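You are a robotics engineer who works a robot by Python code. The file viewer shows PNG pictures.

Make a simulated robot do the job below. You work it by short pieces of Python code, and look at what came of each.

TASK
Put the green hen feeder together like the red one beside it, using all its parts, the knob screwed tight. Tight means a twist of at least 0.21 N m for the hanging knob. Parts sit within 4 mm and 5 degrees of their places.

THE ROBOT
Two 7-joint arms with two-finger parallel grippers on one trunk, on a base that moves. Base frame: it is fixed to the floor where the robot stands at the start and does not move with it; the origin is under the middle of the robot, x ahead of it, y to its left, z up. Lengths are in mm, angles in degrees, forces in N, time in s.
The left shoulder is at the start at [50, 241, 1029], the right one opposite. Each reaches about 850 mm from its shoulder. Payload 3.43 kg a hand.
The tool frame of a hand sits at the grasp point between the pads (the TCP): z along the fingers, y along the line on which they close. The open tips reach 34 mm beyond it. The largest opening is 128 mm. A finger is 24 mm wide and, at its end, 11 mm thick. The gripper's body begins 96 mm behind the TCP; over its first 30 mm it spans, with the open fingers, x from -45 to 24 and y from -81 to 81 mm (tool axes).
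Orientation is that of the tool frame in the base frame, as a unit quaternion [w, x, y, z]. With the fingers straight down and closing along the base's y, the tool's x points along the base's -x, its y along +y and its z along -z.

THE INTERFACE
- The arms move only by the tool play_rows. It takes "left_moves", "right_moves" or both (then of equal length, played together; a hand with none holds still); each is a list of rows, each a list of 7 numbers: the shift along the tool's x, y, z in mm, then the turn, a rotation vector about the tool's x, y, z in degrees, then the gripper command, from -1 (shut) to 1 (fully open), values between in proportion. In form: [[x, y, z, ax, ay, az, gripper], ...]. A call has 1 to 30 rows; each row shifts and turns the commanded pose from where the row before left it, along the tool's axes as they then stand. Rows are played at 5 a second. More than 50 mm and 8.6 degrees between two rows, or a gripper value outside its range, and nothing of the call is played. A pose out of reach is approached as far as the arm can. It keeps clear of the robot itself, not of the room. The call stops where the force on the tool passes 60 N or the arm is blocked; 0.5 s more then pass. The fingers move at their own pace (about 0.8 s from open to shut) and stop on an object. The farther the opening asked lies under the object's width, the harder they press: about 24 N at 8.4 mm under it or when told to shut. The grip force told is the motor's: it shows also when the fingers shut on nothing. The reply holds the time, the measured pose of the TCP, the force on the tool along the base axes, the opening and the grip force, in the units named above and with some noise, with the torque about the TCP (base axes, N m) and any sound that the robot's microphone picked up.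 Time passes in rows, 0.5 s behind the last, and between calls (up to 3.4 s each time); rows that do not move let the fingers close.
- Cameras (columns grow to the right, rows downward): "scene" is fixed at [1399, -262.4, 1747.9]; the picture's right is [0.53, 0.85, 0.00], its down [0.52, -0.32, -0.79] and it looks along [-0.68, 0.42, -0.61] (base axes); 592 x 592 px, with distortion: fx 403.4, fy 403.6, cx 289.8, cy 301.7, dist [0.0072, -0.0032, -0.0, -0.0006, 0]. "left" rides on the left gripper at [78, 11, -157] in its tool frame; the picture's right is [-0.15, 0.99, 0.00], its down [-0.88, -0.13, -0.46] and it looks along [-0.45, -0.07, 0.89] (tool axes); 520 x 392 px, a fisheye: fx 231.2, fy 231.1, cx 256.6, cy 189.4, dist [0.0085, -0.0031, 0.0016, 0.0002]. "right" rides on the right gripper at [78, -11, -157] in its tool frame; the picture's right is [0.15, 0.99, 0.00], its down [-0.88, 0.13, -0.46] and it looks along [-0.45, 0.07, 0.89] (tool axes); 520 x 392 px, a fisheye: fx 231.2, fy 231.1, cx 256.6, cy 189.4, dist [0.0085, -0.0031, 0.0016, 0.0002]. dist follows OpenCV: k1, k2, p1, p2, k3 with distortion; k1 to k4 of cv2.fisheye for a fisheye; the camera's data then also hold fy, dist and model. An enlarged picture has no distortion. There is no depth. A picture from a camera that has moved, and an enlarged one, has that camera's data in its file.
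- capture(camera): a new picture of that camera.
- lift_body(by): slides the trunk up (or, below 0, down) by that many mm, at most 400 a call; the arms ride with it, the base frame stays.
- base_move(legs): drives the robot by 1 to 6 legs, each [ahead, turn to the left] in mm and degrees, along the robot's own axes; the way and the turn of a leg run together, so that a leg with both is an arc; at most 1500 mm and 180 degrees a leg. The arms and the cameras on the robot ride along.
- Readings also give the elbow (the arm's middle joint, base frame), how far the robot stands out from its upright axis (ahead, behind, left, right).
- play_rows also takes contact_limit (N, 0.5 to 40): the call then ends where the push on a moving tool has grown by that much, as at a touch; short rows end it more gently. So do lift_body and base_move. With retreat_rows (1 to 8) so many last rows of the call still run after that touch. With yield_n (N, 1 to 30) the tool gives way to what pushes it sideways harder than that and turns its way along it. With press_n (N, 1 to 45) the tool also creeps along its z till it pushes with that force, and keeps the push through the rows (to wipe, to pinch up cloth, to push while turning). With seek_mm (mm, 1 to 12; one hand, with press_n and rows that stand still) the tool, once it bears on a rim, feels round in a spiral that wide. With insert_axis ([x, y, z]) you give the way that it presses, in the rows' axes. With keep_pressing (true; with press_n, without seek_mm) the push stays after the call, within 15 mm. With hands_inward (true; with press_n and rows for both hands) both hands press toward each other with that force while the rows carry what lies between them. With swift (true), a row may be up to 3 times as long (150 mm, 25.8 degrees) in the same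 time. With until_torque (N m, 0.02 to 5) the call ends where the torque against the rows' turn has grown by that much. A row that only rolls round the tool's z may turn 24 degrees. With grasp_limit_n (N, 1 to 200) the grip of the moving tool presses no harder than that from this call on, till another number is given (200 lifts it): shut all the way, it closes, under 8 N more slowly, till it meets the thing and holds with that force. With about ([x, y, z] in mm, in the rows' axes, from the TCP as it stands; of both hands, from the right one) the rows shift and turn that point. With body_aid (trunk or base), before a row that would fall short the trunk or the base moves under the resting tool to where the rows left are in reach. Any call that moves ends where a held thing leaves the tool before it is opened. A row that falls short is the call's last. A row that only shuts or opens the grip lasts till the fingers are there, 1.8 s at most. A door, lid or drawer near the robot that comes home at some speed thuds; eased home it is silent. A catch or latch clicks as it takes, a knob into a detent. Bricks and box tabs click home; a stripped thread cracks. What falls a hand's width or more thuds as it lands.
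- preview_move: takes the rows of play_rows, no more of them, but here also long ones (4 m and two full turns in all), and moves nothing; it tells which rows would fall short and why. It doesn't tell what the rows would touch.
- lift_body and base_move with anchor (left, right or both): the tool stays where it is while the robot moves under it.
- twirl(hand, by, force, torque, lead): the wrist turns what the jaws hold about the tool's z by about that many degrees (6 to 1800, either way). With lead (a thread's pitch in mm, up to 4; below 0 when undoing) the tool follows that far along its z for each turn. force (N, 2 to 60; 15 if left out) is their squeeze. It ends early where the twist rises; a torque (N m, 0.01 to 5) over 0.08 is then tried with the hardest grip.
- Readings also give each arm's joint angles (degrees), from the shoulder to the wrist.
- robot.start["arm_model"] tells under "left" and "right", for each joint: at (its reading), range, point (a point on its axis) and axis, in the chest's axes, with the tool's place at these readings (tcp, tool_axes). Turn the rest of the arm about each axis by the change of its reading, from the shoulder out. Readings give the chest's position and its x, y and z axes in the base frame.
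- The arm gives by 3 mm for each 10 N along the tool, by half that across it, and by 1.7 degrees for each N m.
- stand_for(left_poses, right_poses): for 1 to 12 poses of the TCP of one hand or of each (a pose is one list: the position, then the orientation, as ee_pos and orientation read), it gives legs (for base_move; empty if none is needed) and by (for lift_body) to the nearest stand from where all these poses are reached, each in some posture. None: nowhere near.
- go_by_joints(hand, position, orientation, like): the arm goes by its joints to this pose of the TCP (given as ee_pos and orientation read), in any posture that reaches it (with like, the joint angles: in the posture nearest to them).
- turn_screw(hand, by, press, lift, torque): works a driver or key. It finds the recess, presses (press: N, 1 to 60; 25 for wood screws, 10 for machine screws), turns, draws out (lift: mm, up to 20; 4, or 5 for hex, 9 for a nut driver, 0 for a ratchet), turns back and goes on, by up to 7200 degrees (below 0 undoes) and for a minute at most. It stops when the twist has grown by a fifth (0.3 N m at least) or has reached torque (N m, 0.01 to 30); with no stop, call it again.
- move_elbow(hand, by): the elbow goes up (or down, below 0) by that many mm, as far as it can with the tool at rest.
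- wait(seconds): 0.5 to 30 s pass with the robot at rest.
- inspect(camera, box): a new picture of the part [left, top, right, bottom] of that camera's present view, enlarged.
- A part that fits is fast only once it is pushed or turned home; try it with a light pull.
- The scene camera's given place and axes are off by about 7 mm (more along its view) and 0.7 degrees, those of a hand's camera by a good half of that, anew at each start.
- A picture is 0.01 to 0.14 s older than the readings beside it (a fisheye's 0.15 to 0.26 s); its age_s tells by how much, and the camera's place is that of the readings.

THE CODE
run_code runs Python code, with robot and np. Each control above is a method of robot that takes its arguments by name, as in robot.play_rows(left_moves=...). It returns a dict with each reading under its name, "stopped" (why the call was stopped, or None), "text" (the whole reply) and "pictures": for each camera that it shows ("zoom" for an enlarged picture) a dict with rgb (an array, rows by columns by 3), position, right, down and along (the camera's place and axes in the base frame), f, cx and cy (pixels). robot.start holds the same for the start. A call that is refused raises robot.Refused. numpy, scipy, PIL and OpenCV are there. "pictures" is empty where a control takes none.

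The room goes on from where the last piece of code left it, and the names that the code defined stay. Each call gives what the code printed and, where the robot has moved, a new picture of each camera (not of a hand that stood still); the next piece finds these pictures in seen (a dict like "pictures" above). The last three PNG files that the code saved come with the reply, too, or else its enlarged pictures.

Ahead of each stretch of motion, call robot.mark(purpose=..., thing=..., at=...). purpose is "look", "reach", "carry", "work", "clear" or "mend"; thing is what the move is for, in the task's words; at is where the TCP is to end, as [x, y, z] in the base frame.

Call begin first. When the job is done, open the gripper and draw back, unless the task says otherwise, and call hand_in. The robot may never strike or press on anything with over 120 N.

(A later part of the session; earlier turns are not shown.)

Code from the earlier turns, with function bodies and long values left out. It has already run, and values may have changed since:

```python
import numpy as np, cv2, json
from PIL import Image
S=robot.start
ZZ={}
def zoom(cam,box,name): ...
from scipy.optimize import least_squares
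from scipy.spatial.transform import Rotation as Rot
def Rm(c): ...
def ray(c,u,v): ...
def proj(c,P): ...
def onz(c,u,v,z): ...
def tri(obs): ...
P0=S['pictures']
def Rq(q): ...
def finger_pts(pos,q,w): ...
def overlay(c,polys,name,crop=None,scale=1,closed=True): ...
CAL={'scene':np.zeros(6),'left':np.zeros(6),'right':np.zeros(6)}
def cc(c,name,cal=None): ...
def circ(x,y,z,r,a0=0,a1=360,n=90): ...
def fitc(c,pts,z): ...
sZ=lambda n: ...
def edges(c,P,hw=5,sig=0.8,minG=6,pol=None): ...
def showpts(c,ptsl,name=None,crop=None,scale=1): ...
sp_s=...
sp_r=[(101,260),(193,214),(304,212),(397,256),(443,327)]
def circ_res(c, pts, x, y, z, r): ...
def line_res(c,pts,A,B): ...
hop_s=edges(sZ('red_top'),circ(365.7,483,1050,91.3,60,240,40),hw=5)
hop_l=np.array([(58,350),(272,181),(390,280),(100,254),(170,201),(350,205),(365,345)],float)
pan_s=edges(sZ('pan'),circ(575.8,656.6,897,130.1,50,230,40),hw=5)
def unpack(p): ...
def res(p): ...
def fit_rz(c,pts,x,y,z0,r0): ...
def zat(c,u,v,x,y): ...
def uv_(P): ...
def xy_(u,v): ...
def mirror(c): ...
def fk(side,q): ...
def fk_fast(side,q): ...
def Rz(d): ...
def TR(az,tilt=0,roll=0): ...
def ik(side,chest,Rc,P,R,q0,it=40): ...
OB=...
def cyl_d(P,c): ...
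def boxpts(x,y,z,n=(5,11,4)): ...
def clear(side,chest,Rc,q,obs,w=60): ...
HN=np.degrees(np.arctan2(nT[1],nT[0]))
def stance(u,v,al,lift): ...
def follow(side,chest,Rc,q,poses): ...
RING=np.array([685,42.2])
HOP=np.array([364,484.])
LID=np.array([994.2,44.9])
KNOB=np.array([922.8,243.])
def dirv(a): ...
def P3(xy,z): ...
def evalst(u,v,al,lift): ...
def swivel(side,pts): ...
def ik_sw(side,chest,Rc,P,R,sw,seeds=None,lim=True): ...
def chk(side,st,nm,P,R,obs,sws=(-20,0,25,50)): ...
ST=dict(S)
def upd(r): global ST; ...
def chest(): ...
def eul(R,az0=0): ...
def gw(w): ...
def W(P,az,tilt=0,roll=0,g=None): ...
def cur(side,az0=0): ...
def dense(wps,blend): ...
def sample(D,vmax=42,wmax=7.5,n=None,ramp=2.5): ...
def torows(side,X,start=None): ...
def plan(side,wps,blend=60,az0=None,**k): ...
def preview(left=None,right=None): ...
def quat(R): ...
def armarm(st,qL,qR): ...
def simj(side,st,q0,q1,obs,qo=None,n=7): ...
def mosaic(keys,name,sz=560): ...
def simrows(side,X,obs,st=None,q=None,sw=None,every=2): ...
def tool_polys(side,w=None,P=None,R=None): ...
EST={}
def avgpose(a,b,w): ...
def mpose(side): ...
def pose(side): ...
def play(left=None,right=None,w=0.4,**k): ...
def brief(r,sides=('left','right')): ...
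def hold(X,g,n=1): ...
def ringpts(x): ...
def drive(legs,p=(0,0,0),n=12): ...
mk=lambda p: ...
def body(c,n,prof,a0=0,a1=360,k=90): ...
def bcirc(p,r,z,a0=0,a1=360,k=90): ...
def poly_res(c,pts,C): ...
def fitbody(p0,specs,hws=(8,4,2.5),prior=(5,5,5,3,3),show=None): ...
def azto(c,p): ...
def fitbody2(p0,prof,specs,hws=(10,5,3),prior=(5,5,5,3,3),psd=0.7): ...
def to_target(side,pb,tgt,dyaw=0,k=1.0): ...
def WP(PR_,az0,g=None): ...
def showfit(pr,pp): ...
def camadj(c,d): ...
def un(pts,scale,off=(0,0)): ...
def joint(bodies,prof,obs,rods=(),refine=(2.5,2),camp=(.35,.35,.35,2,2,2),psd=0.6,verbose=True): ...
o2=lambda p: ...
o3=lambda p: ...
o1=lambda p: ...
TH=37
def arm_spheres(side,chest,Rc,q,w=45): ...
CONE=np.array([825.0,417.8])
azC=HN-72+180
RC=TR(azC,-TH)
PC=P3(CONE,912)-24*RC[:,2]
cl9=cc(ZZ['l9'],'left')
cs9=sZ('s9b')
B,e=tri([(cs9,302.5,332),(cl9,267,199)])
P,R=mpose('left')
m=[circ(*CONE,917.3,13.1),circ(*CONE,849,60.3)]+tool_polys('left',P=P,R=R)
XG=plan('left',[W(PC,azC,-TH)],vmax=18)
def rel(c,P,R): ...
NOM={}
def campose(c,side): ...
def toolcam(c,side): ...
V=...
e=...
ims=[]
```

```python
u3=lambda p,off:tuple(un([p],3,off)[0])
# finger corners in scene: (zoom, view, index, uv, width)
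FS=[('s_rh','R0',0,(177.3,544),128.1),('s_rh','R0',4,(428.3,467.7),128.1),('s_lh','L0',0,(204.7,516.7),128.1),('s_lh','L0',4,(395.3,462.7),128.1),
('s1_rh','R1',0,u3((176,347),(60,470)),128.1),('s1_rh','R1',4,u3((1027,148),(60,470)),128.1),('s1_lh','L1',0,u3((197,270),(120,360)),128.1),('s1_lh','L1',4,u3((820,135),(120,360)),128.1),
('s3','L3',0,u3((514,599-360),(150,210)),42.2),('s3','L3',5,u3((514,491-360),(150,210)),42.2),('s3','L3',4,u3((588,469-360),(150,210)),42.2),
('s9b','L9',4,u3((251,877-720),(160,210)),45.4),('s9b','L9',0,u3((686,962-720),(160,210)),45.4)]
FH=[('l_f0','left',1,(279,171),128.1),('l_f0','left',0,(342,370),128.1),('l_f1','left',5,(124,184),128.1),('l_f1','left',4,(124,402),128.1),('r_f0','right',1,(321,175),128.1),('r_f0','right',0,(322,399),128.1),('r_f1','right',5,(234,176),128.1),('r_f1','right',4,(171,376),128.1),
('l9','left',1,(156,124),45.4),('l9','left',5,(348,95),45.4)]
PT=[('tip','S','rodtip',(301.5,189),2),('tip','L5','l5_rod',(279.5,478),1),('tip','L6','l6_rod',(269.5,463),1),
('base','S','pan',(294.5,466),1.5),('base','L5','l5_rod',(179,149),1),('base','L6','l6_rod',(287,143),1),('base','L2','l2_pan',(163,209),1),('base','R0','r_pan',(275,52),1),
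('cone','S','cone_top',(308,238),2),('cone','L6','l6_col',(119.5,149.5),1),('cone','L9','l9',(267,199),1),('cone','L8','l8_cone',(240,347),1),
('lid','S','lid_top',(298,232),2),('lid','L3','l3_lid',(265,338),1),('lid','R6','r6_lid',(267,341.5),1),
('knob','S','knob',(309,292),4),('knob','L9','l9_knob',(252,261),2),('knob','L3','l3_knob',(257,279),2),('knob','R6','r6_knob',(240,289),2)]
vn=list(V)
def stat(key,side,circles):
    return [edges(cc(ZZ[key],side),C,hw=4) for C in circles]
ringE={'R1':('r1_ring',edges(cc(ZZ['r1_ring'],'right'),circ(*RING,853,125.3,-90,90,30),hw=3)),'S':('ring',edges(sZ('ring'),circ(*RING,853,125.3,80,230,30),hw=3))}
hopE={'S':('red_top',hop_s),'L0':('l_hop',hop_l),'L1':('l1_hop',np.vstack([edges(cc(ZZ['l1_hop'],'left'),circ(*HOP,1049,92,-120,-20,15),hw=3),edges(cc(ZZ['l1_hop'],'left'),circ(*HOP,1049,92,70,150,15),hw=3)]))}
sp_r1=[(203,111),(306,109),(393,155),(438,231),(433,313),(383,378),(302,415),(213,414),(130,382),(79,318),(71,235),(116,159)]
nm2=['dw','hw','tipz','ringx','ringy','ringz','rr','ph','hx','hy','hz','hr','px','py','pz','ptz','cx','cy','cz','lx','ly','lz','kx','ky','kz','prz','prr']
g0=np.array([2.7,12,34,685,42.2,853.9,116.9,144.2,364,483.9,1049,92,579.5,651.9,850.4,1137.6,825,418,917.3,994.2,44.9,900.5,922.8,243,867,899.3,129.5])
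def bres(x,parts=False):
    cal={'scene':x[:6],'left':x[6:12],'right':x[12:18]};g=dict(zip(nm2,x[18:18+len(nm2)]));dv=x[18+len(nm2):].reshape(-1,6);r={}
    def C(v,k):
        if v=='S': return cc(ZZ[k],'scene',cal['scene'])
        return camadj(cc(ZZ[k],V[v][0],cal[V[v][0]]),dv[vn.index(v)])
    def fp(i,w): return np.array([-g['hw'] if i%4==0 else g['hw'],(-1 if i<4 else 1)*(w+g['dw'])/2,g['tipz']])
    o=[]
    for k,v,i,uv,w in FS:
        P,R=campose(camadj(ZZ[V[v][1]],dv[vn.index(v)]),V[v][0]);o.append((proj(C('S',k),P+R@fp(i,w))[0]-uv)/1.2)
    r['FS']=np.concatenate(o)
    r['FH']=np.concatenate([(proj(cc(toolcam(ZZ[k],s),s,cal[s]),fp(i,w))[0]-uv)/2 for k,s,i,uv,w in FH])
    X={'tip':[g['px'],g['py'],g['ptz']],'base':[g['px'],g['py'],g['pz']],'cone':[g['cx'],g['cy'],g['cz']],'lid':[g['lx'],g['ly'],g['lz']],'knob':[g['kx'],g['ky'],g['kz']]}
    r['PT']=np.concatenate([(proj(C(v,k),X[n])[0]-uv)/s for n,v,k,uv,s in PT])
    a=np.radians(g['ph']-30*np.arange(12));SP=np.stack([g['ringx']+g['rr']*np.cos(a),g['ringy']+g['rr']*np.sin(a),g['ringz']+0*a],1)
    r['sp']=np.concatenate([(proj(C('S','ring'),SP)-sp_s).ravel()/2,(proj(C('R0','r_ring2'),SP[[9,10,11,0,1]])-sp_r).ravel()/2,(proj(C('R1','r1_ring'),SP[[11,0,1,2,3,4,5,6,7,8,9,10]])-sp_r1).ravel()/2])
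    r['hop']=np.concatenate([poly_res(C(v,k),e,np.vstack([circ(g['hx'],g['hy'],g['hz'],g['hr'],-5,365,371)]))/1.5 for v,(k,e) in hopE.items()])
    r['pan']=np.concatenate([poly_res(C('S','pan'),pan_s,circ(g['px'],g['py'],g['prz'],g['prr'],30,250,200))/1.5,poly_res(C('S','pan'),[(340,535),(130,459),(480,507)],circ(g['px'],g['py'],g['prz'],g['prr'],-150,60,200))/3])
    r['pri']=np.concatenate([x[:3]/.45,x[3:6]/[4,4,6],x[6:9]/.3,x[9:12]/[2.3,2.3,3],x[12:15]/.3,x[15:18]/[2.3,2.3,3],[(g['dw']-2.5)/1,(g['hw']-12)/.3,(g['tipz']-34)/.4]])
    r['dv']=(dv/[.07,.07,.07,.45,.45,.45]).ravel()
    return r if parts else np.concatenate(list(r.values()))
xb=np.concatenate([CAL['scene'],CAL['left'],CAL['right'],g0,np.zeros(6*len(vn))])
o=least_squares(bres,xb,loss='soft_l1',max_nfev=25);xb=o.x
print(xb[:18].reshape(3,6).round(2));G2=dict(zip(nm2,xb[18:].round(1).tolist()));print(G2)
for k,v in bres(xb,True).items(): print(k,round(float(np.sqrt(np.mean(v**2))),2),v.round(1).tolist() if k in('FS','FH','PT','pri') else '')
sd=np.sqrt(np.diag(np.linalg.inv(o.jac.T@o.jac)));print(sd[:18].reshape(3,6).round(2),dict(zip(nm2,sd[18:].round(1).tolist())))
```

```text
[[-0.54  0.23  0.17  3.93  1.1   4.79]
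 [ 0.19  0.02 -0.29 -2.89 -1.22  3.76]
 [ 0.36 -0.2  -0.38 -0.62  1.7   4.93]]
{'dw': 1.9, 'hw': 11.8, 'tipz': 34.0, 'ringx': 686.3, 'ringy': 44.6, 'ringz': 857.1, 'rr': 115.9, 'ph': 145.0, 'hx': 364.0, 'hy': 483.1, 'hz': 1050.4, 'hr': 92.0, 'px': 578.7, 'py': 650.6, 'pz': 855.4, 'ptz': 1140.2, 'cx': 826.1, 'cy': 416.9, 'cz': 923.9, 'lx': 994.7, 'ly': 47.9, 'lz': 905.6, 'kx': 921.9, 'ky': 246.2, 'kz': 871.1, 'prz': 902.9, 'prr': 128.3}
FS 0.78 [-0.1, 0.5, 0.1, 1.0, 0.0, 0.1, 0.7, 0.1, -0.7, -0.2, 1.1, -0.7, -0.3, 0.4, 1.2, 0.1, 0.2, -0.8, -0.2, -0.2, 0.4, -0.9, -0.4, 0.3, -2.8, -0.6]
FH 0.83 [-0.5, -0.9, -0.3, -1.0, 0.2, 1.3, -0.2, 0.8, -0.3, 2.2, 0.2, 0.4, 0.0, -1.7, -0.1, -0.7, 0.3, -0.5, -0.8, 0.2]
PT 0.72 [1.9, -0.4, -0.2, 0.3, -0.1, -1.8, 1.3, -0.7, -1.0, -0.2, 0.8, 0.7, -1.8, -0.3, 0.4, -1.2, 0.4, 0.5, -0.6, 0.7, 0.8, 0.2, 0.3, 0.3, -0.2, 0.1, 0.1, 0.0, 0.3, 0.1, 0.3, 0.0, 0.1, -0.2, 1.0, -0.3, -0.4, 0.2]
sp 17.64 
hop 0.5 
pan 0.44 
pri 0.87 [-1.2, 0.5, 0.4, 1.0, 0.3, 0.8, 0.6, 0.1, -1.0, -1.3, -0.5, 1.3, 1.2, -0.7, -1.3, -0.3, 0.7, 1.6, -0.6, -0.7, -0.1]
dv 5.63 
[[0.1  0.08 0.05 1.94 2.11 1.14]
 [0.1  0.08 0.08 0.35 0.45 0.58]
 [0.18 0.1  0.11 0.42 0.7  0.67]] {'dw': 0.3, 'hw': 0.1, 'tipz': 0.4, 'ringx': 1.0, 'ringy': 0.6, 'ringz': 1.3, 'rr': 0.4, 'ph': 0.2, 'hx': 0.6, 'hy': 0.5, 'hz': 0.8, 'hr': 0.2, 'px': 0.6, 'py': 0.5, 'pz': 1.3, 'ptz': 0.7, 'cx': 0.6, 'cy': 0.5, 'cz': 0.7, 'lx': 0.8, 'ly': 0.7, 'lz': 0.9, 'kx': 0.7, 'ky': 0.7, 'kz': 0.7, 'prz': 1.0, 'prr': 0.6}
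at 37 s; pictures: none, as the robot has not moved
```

```python
sp_r1=sp_r1[1:]+sp_r1[:1]
xb=np.concatenate([CAL['scene'],CAL['left'],CAL['right'],g0,np.zeros(6*len(vn))])
o=least_squares(bres,xb,loss='soft_l1',max_nfev=25);xb=o.x
print(xb[:18].reshape(3,6).round(2));G2=dict(zip(nm2,xb[18:].round(1).tolist()));print(G2)
for k,v in bres(xb,True).items(): print(k,round(float(np.sqrt(np.mean(v**2))),2),v.round(1).tolist() if k in('FS','FH','PT','pri') else '')
sd=np.sqrt(np.diag(np.linalg.inv(o.jac.T@o.jac)));print(sd[:18].reshape(3,6).round(2),dict(zip(nm2,sd[18:].round(1).tolist())))
print(dict(zip(vn,xb[18+len(nm2):].reshape(-1,6).round(2).tolist())))
```

```text
[[-0.55  0.13  0.14  1.56  1.33  5.09]
 [ 0.19  0.04 -0.33 -2.83 -1.17  3.57]
 [ 0.45 -0.14 -0.16 -0.3   1.43  4.78]]
{'dw': 2.0, 'hw': 11.8, 'tipz': 33.9, 'ringx': 686.0, 'ringy': 44.4, 'ringz': 857.4, 'rr': 116.3, 'ph': 144.3, 'hx': 364.2, 'hy': 483.4, 'hz': 1050.4, 'hr': 92.0, 'px': 578.8, 'py': 650.8, 'pz': 855.2, 'ptz': 1140.2, 'cx': 825.9, 'cy': 416.7, 'cz': 923.7, 'lx': 994.1, 'ly': 47.2, 'lz': 905.5, 'kx': 921.7, 'ky': 245.5, 'kz': 870.8, 'prz': 902.9, 'prr': 128.4}
FS 0.66 [0.1, 0.7, 0.5, 0.8, -0.2, 0.1, 0.5, 0.1, -0.0, -0.3, -0.4, -0.1, -0.3, 0.3, 1.2, -0.0, 0.4, -0.5, -0.1, -0.0, 0.6, -0.8, -0.3, 0.1, -2.4, -0.7]
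FH 0.54 [-0.6, -0.7, -0.3, -0.7, 0.1, 1.0, -0.2, 0.7, -0.2, 0.9, 0.0, -0.8, 0.3, -0.7, -0.3, 0.3, 0.1, -0.5, -0.7, 0.1]
PT 0.74 [2.1, -0.4, -0.1, 0.2, 0.1, -1.6, 1.2, -0.5, -1.1, -0.1, 0.7, 1.0, -1.8, -0.3, -0.0, -0.3, 0.5, 0.5, -0.9, 0.6, 0.9, 0.2, 0.3, 0.3, 0.0, 0.0, -0.0, 0.1, -0.0, -0.1, 0.3, 0.5, 0.4, -0.2, 0.9, -0.7, 0.1, 1.1]
sp 0.41 
hop 0.49 
pan 0.46 
pri 0.81 [-1.2, 0.3, 0.3, 0.4, 0.3, 0.8, 0.6, 0.1, -1.1, -1.2, -0.5, 1.2, 1.5, -0.5, -0.5, -0.1, 0.6, 1.6, -0.5, -0.6, -0.2]
dv 0.51 
[[0.09 0.08 0.05 1.78 2.08 1.09]
 [0.1  0.08 0.08 0.36 0.44 0.56]
 [0.16 0.09 0.09 0.37 0.6  0.63]] {'dw': 0.3, 'hw': 0.1, 'tipz': 0.4, 'ringx': 0.9, 'ringy': 0.6, 'ringz': 1.1, 'rr': 0.3, 'ph': 0.1, 'hx': 0.6, 'hy': 0.5, 'hz': 0.8, 'hr': 0.2, 'px': 0.6, 'py': 0.5, 'pz': 1.2, 'ptz': 0.7, 'cx': 0.5, 'cy': 0.5, 'cz': 0.7, 'lx': 0.8, 'ly': 0.6, 'lz': 0.9, 'kx': 0.7, 'ky': 0.6, 'kz': 0.7, 'prz': 1.0, 'prr': 0.6}
{'L0': [0.02, -0.01, 0.0, -0.04, 0.01, 0.3], 'R0': [0.03, -0.0, 0.03, -0.26, 0.15, 0.82], 'L1': [0.01, 0.01, 0.01, -0.12, 0.02, 0.04], 'R1': [-0.02, 0.02, 0.01, 0.07, 0.03, -0.27], 'L2': [-0.13, -0.0, -0.04, 0.08, -0.21, -0.13], 'L3': [-0.03, 0.06, 0.03, -0.11, -0.09, -0.55], 'L5': [-0.06, -0.02, -0.05, 0.12, -0.27, -0.0], 'L6': [0.02, -0.04, -0.0, -0.04, 0.13, -0.1], 'R6': [0.03, -0.07, -0.03, 0.14, -0.0, 0.13], 'L8': [-0.0, -0.02, 0.06, 0.13, 0.2, 0.08], 'L9': [-0.02, 0.01, -0.02, -0.0, -0.01, -0.05]}
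at 37 s; pictures: none, as the robot has not moved
```

```python
CAL.update(scene=xb[:6].copy(),left=xb[6:12].copy(),right=xb[12:18].copy())
ZT=851.5;PAN=np.array([G2['px'],G2['py']]);CONE=np.array([G2['cx'],G2['cy']]);LID=np.array([G2['lx'],G2['ly']]);KNOB=np.array([G2['kx'],G2['ky']]);HOP=np.array([G2['hx'],G2['hy']]);TIP=1140.2
OB['rod']=[(*PAN,4,847,1141)];OB['red']=[(c[0],c[1],c[2],c[3],c[4]+4) for c in OB['red']]
def fix(side):
    c=robot.capture(camera=side)['pictures'][side];EST[side]=avgpose(campose(c,side),mpose(side),0.15);return EST[side]
fix('left');print(cur('left',130).round(2))
PC=P3(CONE,917)-24*RC[:,2]
XG=plan('left',[W(PC,azC,-TH,g=gw(40))],vmax=18);XG=hold(hold(XG,gw(40)),-1)
r=play(left=XG);fix('left');print(cur('left',130).round(2),PC)
zoom('scene',[355,325,415,395],'s10');zoom('left',[185,80,335,240],'l10')
```

```text
[ 8.1607e+02  4.2739e+02  9.8142e+02  1.3209e+02 -3.7060e+01  8.0000e-02
 -2.8000e-01]
t 39.7 stopped None
left [813.5 429.6 937.1] [ 1.323e+02 -3.720e+01  1.000e-01] F [0.0, 0.0, 2.8] T [0.0, -0.01, -0.02] w 23.5 24.2 q [85.1, 34.8, -101.5, 61.4, -64.3, 43.5, -37.5] el [438.5, 626.9, 1198.3]
chest [158.9, 199.6, 1226.0] [157.2, 196.7, 4.2] [-400.0, 1.0]
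left joints allow a turn about the tool's z of: [130.0, -240.0]
[ 8.1384e+02  4.2886e+02  9.3731e+02  1.3218e+02 -3.7130e+01  1.0000e-02
 -1.0000e+00] [816.17280243 427.37698782 936.16725224]
s10 3414.7 -509.7 -197.0 (592, 592, 3)
l10 679.7 247.7 362.7 (520, 520, 3)
at 40 s; pictures: scene, left, s10.png, l10.png
```

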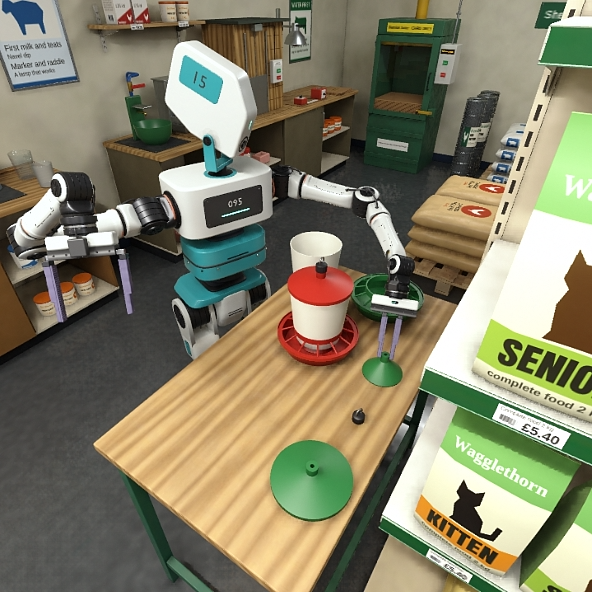

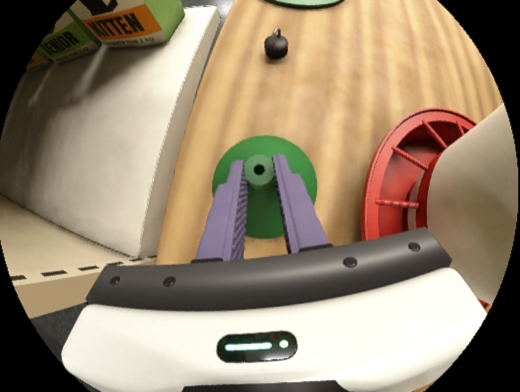

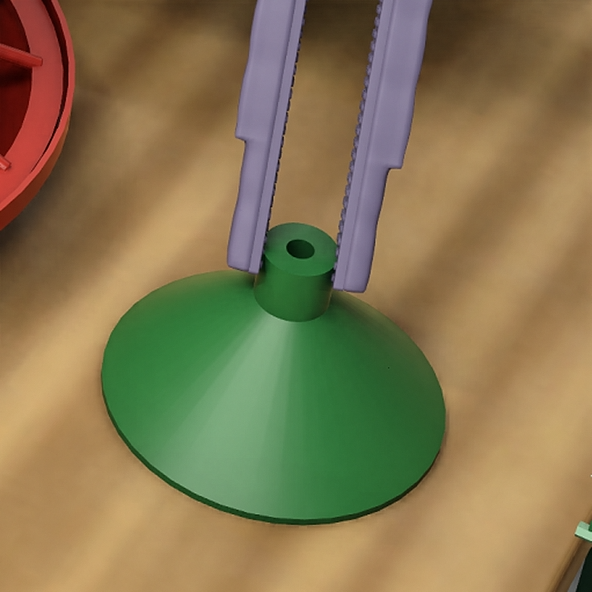

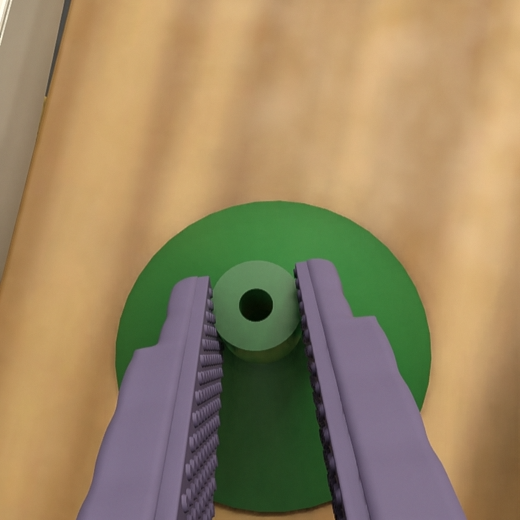

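```python
cs=sZ('s10');cl=cc(ZZ['l10'],'left')
profC={'top':(13.0,70),'hole':(4.8,70),'base':(59.9,2),'bb':(59.9,0)}
obs=[(cs,0,'cone','top',[(267,240),(295,223),(330,237)],1),(cs,0,'cone','hole',[(286,247),(300,239),(314,251),(302,259)],1),(cs,0,'cone','bb',[(130,455),(220,512),(300,525),(400,500)],1),(cs,0,'cone','base',[(110,335),(150,293),(200,274)],1),(cs,0,'cone','base',[(370,305),(420,350),(443,400)],1),
(cl,1,'cone','hole',[(239,305),(256,288),(273,305),(256,322)],1),(cl,1,'cone','top',[(225,276),(256,260),(287,274)],1),(cl,1,'cone','base',[(116,340),(160,240),(275,201),(390,250),(431,350)],1)]
Bf,dc,profC=joint({'cone':(np.array([*CONE,852.5,0,0]),(3,3,3,2,2))},profC,obs,camp=(.08,.08,.08,.5,.5,.5),psd=0.5)
Pt,Rt=pose('left');Pt=Pt+dc[3:]*0.85
def inhand(pb,P,R):
    Rb=Rot.from_rotvec(np.radians([pb[3],pb[4],0])).as_matrix();return R.T@(pb[:3]-P),R.T@Rb[:,2]
IHc=inhand(Bf['cone'],Pt,Rt);print(IHc)
def place(IH,tgt,az,tilt):
    """tool pose (near az/tilt) that puts the held body upright with its origin at tgt"""
    R=TR(az,tilt);ax=R@IH[1];v=np.cross(ax,[0,0,1.]);R=Rot.from_rotvec(v).as_matrix()@R
    return np.array(tgt)-R@IH[0],R
c0=cur('left',130)
for lean in (-45,-60):
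    azD=HN+lean+180
    Th=place(IHc,P3(PAN,1168),azD,-TH);Tl=place(IHc,P3(PAN,855.5),azD,-TH)
    XL=plan('left',[W(c0[:3]+[-12,22,200],c0[3],c0[4]),WP((Th[0]+[110,-100,0],Th[1]),azD-8),WP(Th,azD)],blend=[110,90],az0=130,vmax=40);print(lean,len(XL))
    QL=simrows('left',XL,['red','hopper','rod'],every=3)
    print([round(min(cyl_d(circ(*(x[:3]+TR(*x[3:6])@IHc[0]),60),c).min() for c in OB['red']+OB['rod']+OB['pan'])) for x in XL])
    simrows('left',np.linspace(WP(Th,azD,-1),WP(Tl,azD,-1),10),['red','hopper','rod','pan'],q=QL[-1],every=3)
```

```text
cone [825.47, 415.56, 853.52, 0.05, 0.04] +- [0.33, 0.38, 0.59, 0.09, 0.08]
cam [-0.01, 0.03, 0.0, -0.12, 0.1, 0.22] {'top': [12.9, 70.3], 'hole': [4.7, 70.3], 'base': [59.5, 1.9], 'bb': [60.2, -0.6]}
[(20, -0.0, 0.4), (44, 0.0, 0.1), (16, -0.0, 0.2), (8, 0.1, 0.2), (8, -0.0, 0.1), (39, 0.0, 0.1), (13, -0.1, 0.1), (29, -0.0, 0.2)]
(array([-36.49720625,   0.3085266 ,  77.69075873]), array([ 6.04508866e-01, -1.69162466e-04, -7.96598394e-01]))
-45 16
2 [ 810.  437. 1008.] e0 [  93   38 -101   66  -64   49  -34] sw9 {'red': (44, 'body'), 'hopper': (110, 'upper'), 'rod': (48, 'fore'), 'shelf': (114, 'body')}
5 [ 789.  460. 1121.] e0 [ 106   43 -101   72  -64   59  -25] sw6 {'red': (79, 'fing'), 'hopper': (123, 'upper'), 'rod': (119, 'fore'), 'shelf': (127, 'body')}
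8 [ 726.  513. 1204.] e0 [ 120   56 -103   87  -70   66   -6] sw2 {'red': (110, 'fing'), 'hopper': (127, 'upper'), 'rod': (149, 'body'), 'shelf': (167, 'fing')}
11 [ 644.  584. 1248.] e0 [ 132   71 -103   98  -74   78    4] sw-9 {'red': (170, 'fing'), 'hopper': (127, 'upper'), 'rod': (117, 'fing'), 'shelf': (214, 'fing')}
14 [ 568.  652. 1252.] e0 [ 138   85 -100  102  -74   89   -3] sw-24 {'red': (228, 'fing'), 'hopper': (127, 'upper'), 'rod': (80, 'fing'), 'shelf': (255, 'fing')}
15 [ 562.  657. 1252.] e0 [ 139   86 -100  102  -74   90   -4] sw-25 {'red': (233, 'fing'), 'hopper': (127, 'upper'), 'rod': (81, 'fing'), 'shelf': (258, 'fing')}
[39, 39, 44, 70, 73, 70, 62, 60, 69, 85, 86, 51, 28, 36, 55, 62]
2 [ 562.  657. 1183.] e0 [ 134   93 -104  110  -78   82   -5] sw-21 {'red': (199, 'fing'), 'hopper': (126, 'upper'), 'rod': (27, 'fing'), 'pan': (218, 'fing'), 'shelf': (258, 'fing')}
5 [ 562.  657. 1078.] e0 [ 126  101 -114  116  -85   67   -9] sw-12 {'red': (185, 'fing'), 'hopper': (113, 'body'), 'rod': (26, 'fing'), 'pan': (114, 'fing'), 'shelf': (258, 'fing')}
8 [562. 657. 974.] e0 [ 119  101 -127  115  -91   48  -12] sw0 {'red': (159, 'fing'), 'hopper': (65, 'body'), 'rod': (26, 'fing'), 'pan': (10, 'fing'), 'shelf': (258, 'fing')}
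9 [562. 657. 939.] e0 [ 117  100 -132  113  -92   41  -13] sw6 {'red': (152, 'fing'), 'hopper': (62, 'body'), 'rod': (26, 'fing'), 'pan': (-14, 'fing'), 'shelf': (258, 'fing')}
-60 16
2 [ 810.  437. 1008.] e0 [  93   38 -101   66  -64   49  -34] sw9 {'red': (44, 'body'), 'hopper': (110, 'upper'), 'rod': (48, 'fore'), 'shelf': (114, 'body')}
5 [ 789.  460. 1121.] e0 [ 105   43 -100   70  -63   60  -28] sw6 {'red': (79, 'fing'), 'hopper': (122, 'upper'), 'rod': (118, 'fore'), 'shelf': (125, 'body')}
8 [ 728.  515. 1204.] e0 [ 117   55 -100   81  -65   69  -19] sw0 {'red': (111, 'fing'), 'hopper': (127, 'upper'), 'rod': (150, 'body'), 'shelf': (164, 'body')}
11 [ 646.  587. 1248.] e0 [127  70 -98  90 -66  81 -17] sw-11 {'red': (174, 'fing'), 'hopper': (127, 'upper'), 'rod': (124, 'fing'), 'shelf': (209, 'fing')}
14 [ 570.  656. 1252.] e0 [132  83 -96  93 -66  92 -23] sw-23 {'red': (232, 'fing'), 'hopper': (127, 'upper'), 'rod': (81, 'fing'), 'shelf': (250, 'fing')}
15 [ 564.  661. 1252.] e0 [133  84 -96  93 -66  93 -23] sw-24 {'red': (237, 'fing'), 'hopper': (127, 'upper'), 'rod': (81, 'fing'), 'shelf': (253, 'fing')}
[39, 39, 44, 70, 73, 70, 62, 60, 69, 85, 85, 51, 28, 36, 55, 62]
2 [ 564.  661. 1183.] e0 [ 128   91 -100  100  -68   84  -26] sw-19 {'red': (203, 'fing'), 'hopper': (127, 'upper'), 'rod': (27, 'fing'), 'pan': (218, 'fing'), 'shelf': (253, 'fing')}
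5 [ 564.  661. 1078.] e0 [ 120   97 -109  106  -71   69  -32] sw-9 {'red': (189, 'fing'), 'hopper': (125, 'upper'), 'rod': (26, 'fing'), 'pan': (114, 'fing'), 'shelf': (253, 'fing')}
8 [564. 661. 974.] e0 [ 112   97 -122  105  -72   51  -40] sw4 {'red': (164, 'fing'), 'hopper': (91, 'body'), 'rod': (26, 'fing'), 'pan': (10, 'fing'), 'shelf': (253, 'fing')}
9 [564. 661. 939.] e0 [ 109   95 -126  104  -70   44  -44] sw9 {'red': (157, 'fing'), 'hopper': (91, 'body'), 'rod': (26, 'fing'), 'pan': (-14, 'fing'), 'shelf': (253, 'fing')}
at 40 s; pictures: none, as the robot has not moved
```

```python
azD=HN-55+180
Th=place(IHc,P3(PAN,1169),azD,-TH);Tl=place(IHc,P3(PAN,855.5),azD,-TH)
XL=plan('left',[W(c0[:3]+[-10,20,200],c0[3],c0[4]),WP((Th[0]+[110,-100,6],Th[1]),azD-6),WP(Th,azD)],blend=[110,90],az0=130,vmax=38,ramp=3)
r=preview(left=XL);assert 'every row' in r['text']
robot.mark(purpose='carry',thing='green cone',at=Tl[0].round().tolist())
r=play(left=XL);fix('left');print(cur('left',150).round(2).tolist(),Th[0])
zoom('scene',[368,192,428,252],'s11');zoom('left',[185,80,335,240],'l11')
Pt,Rt=pose('left');ax=Rt@IHc[1];pb=np.array([*(Pt+Rt@IHc[0]),-np.degrees(ax[1]),np.degrees(ax[0])]);print(pb)
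m=[bcirc(pb,*profC[k]) for k in profC]+[np.array([[*PAN,1000],[*PAN,TIP]])]
overlay(sZ('s11'),m,'o1.png',scale=1.7);overlay(cc(ZZ['l11'],'left'),m+[circ(*PAN,902.9,128.4)],'o2.png',scale=1.7);
```

```text
every row is in reach
t 43.8 stopped None
left [ 560.3  656.4 1254.1] [ 1.494e+02 -3.700e+01  1.000e-01] F [0.0, 0.7, -0.6] T [-0.01, 0.02, -0.02] w 23.5 24.3 q [131.0, 85.1, -92.8, 97.0, -68.8, 91.8, -15.9] el [200.1, 756.8, 1259.1]
chest [159.0, 200.6, 1229.3] [157.2, 196.7, 4.2] [-400.0, 1.0]
left joints allow a turn about the tool's z of: [150.0, -180.0]
[560.2, 657.96, 1254.23, 149.33, -36.89, 0.24, -1.0] [ 563.56081786  660.17799088 1252.95127074]
s11 3980.7 -771.3 1081.8 (592, 592, 3)
l11 679.7 247.7 362.7 (520, 520, 3)
[5.75207445e+02 6.49083880e+02 1.17018023e+03 3.15884471e-01
 1.71584920e-01]
at 44 s; pictures: scene, left, l11.png, o1.png, o2.png
```

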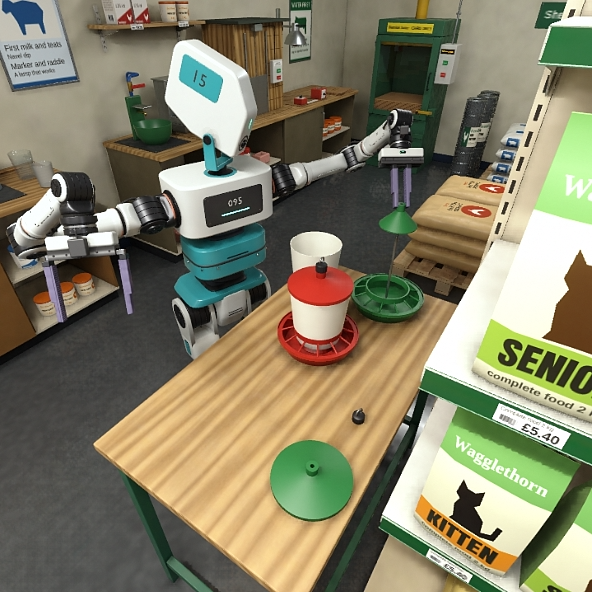

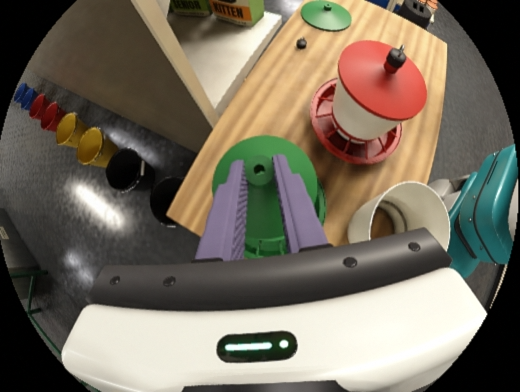

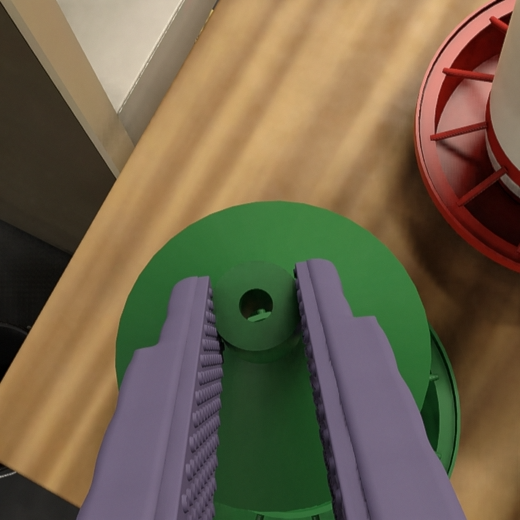

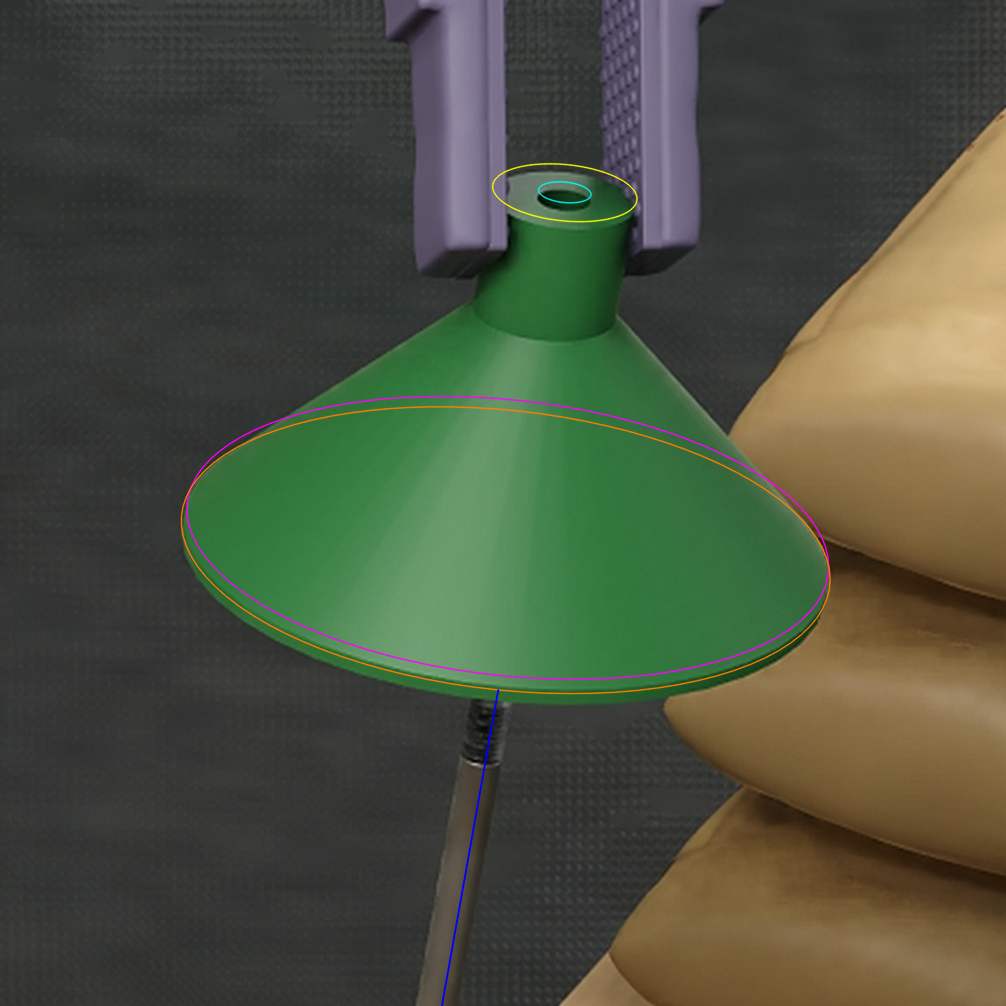

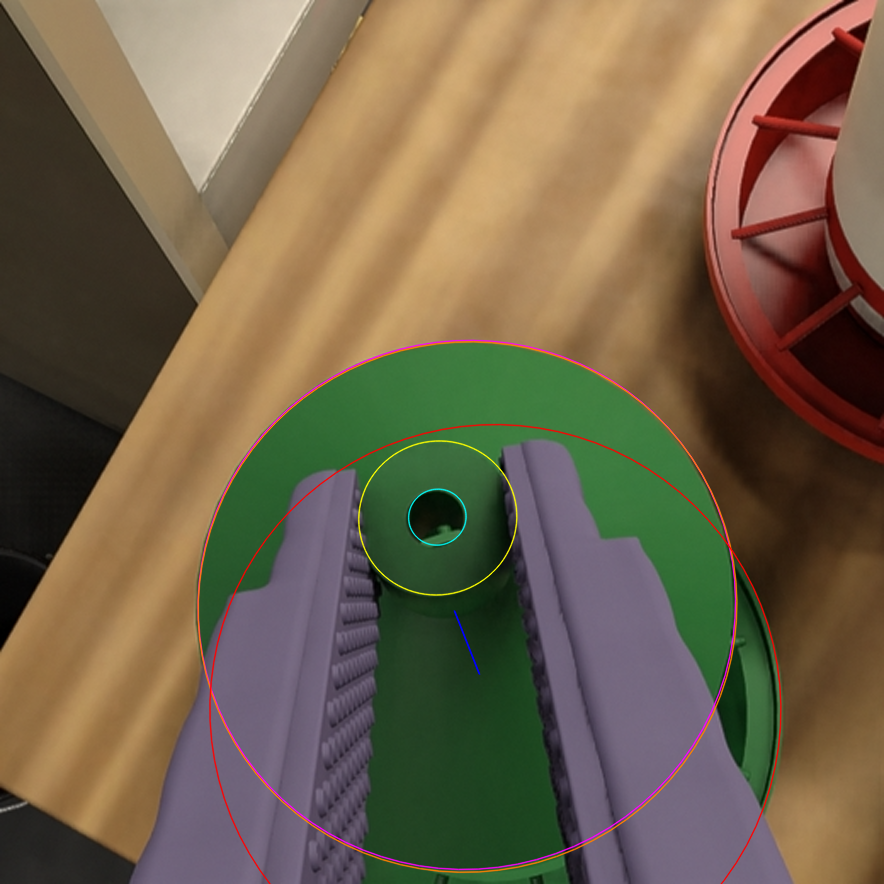

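```python
def rod_pts(c,z0,z1,n=8,xy=None,hw=7):
    xy=PAN if xy is None else xy;v=c['position'][:2]-xy;t=np.array([-v[1],v[0]])/np.linalg.norm(v);out=[]
    E=[edges(c,np.array([[*(xy+s*4*t),z] for z in np.linspace(z0,z1,n)]),hw=hw,minG=2) for s in(-1,1)]
    return E
cs=sZ('s11');E=rod_pts(cs,1075,1118);print([line_res(cs,e,[*PAN,1000],[*PAN,1140]).round(1) for e in E])
def lat(c,u,v,xy):
    d=ray(c,u,v);t=np.array([-d[1],d[0]])/np.linalg.norm(d[:2]);return float((c['position'][:2]-xy)@t),t
tS=lat(cs,300,300,PAN)[1]
print('rod lat',[round(lat(cs,*p,PAN)[0],2) for p in (E[0]+E[1])/2] if len(E[0])==len(E[1]) else None,tS)
print('tip lat',lat(sZ('rodtip'),301.5,189,PAN)[0])
obs=[(cs,0,'cone','hole',un([(538,194),(564,187),(590,199),(566,209)],1.7),1),(cs,0,'cone','bb',un([(190,565),(330,668),(560,703),(780,655)],1.7),1),(cs,0,'cone','top',un([(510,210),(570,227),(625,216)],1.7),1)]
Bf,_,_=joint({'cone':(pb,(1,1,1,.4,.4))},profC,obs,psd=.3)
top=bcirc(Bf['cone'],0,60,k=2)[0];print(top,(top[:2]-PAN)@tS,(bcirc(pb,0,60,k=2)[0][:2]-PAN)@tS)
```

```text
[array([-15.2, -15. , -15. , -15. , -15.1, -14.6, -15.1, -15.2]), array([9.2, 9.4, 9.4])]
rod lat None [-0.74173375 -0.67069444]
tip lat 0.7622849286102564
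cone [575.69, 648.76, 1168.92, 0.52, 0.29] +- [0.78, 0.82, 0.54, 0.31, 0.31]
cam [0.0, -0.0, -0.0, -0.0, -0.0, -0.0] {'top': [12.9, 70.4], 'hole': [4.7, 70.4], 'base': [59.5, 1.9], 'bb': [60.3, -1.0]}
[(47, 0.0, 0.1), (21, 0.0, 0.2), (17, 0.0, 0.2)]
[ 575.98731862  648.21540889 1228.91688476] 3.8197316162228416 3.9042955548244116
at 44 s; pictures: none, as the robot has not moved
```

```python
ROD=PAN+0.85*tS
c0=cur('left',150)
XL=plan('left',[c0+[2.7,1.5,-25,0,0,-.2,0],c0+[2.7,1.5,-64,0,0,-.2,0]],blend=12,vmax=22)
r=play(left=XL);fix('left');print(cur('left',150).round(2).tolist(),XL[-1].round(2).tolist())
zoom('scene',[368,205,428,265],'s12');zoom('left',[240,150,280,190],'l12')
def held(IH,side):
    Pt,Rt=pose(side);ax=Rt@IH[1];return np.array([*(Pt+Rt@IH[0]),-np.degrees(ax[1]),np.degrees(ax[0])])
pb=held(IHc,'left');cs=sZ('s12');pb2=pb+[0.3,-0.3,-1.3,0,0];a=azto(cs,pb)
def seed(c,p,rz,a0,a1,n=6): return proj(c,bcirc(p,*rz,a0,a1,n))
obs=[(cs,0,'cone','hole',seed(cs,pb2,profC['hole'],0,300),1),(cs,0,'cone','bb',seed(cs,pb2,profC['bb'],a-70,a+70),1),(cs,0,'cone','top',seed(cs,pb2,profC['top'],a-50,a+50),1)]
Bf,_,_=joint({'cone':(pb,(1,1,1,.4,.4))},profC,obs,psd=.3,refine=(4,2.5,2))
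top=bcirc(Bf['cone'],0,55,k=2)[0];print('scene lat',(top[:2]-ROD)@tS,'by tool',bcirc(pb,0,55,k=2)[0][:2]-ROD)
m=[bcirc(Bf['cone'],*profC[k]) for k in profC]+[np.array([[*ROD,1000],[*ROD,TIP]])]
overlay(cs,m,'o1.png',scale=1.7);
```

```text
t 45.2 stopped None
left [ 564.1  660.1 1187.7] [ 1.494e+02 -3.700e+01  1.000e-01] F [0.6, -0.1, -0.6] T [0.03, 0.06, -0.04] w 23.5 24.2 q [124.1, 91.3, -95.7, 103.5, -71.0, 82.7, -18.9] el [176.6, 755.2, 1232.9]
chest [159.0, 200.7, 1229.3] [157.2, 196.7, 4.2] [-400.0, 1.0]
left joints allow a turn about the tool's z of: [150.0, -190.0]
[563.65, 659.91, 1188.59, 149.27, -37.04, 0.19, -1.0] [562.9, 659.46, 1190.23, 149.33, -36.89, 0.04, -1.0]
s12 3980.7 -771.3 953.6 (592, 592, 3)
l12 1939.8 230.6 424.5 (520, 520, 3)
cone [579.32, 650.44, 1102.74, 0.52, 0.27] +- [0.79, 0.86, 0.64, 0.34, 0.32]
cam [0.0, 0.0, 0.0, 0.0, 0.0, 0.0] {'top': [12.9, 70.4], 'hole': [4.7, 70.4], 'base': [59.5, 1.9], 'bb': [60.2, -1.0]}
[(51, 0.0, 0.0), (22, 0.0, 0.3), (14, -0.1, 0.1)]
scene lat -0.8551114125642781 by tool [0.70524987 0.41643167]
at 45 s; pictures: scene, left, s12.png, l12.png, o1.png
```

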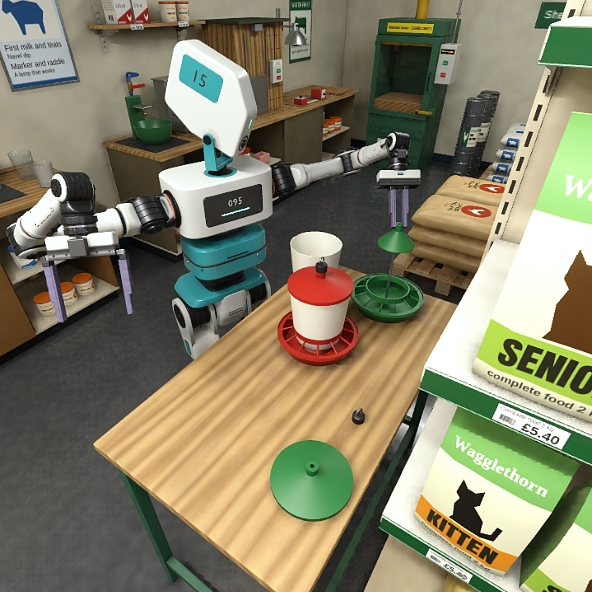

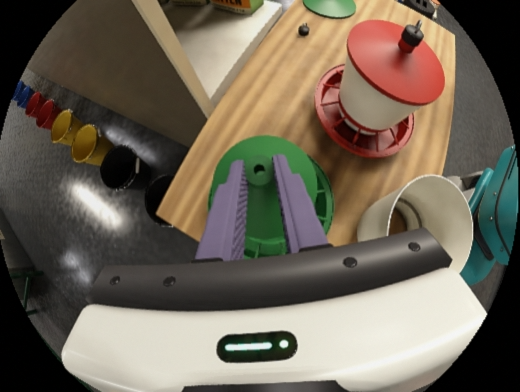

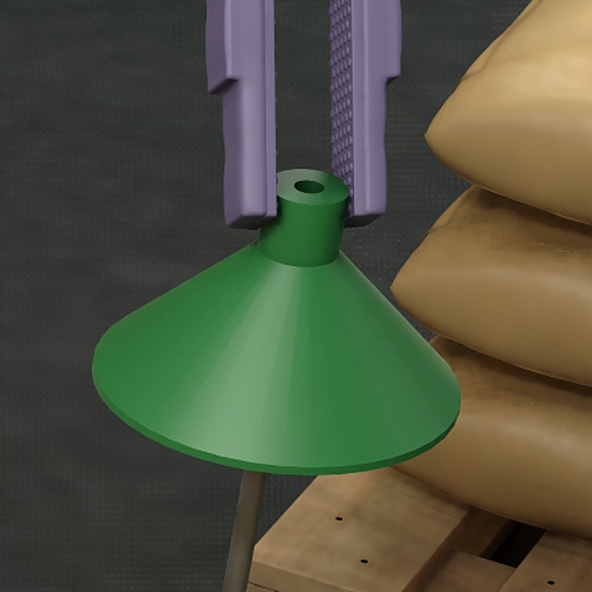

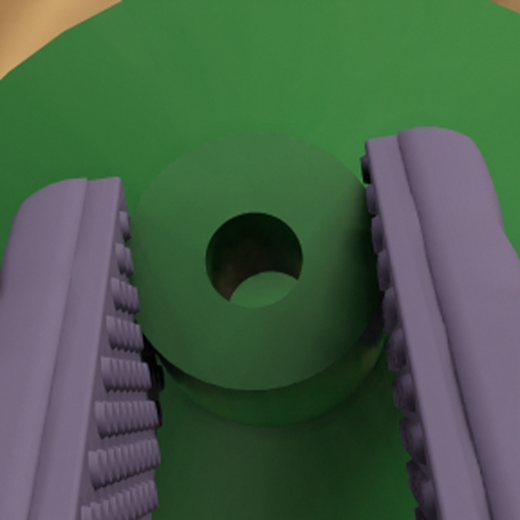

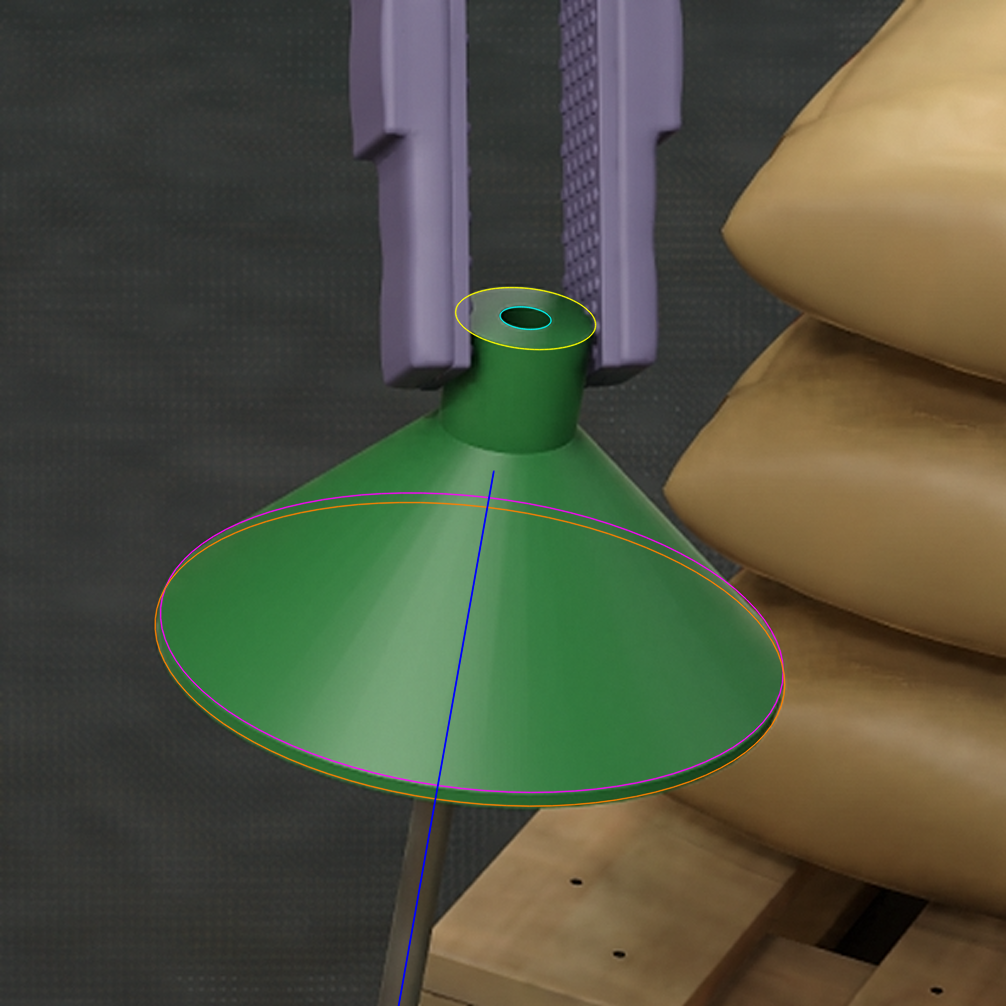

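```python
c0=cur('left',150)
XL=np.array([c0+[-.7,-.45,-d,0,0,0,0] for d in (3,7,11,15,19,24,29,34,39,44)])
r=play(left=XL,contact_limit=3);fix('left');print(cur('left',150).round(2).tolist(),XL[-1].round(2).tolist())
zoom('scene',[368,215,428,275],'s13');zoom('left',[240,150,280,190],'l13')
```

```text
t 47.3 stopped stopped in row 8 (left hand): the force on the tool changed by as much as was asked; the commanded pose now lies on the row's line, as far along as the tool got
left [ 566.8  657.8 1164.8] [ 1.494e+02 -3.700e+01  1.000e-01] F [-1.4, 0.3, -0.5] T [-0.02, 0.07, 0.01] w 23.5 24.3 q [121.4, 93.0, -96.7, 105.4, -71.9, 79.4, -19.8] el [171.3, 750.9, 1232.0]
chest [158.8, 200.6, 1229.3] [157.2, 196.7, 4.2] [-401.0, 0.0]
left joints allow a turn about the tool's z of: [150.0, -190.0]
stopped in row 8 (left hand): the force on the tool changed by as much as was asked; the commanded pose now lies on the row's line, as far along as the tool got
[565.27, 659.11, 1164.45, 149.25, -36.93, 0.3, -1.0] [562.95, 659.46, 1144.59, 149.27, -37.04, 0.19, -1.0]
s13 3986.2 -773.2 855.8 (592, 592, 3)
l13 1939.8 230.6 424.5 (520, 520, 3)
at 47 s; pictures: scene, left, s13.png, l13.png
```

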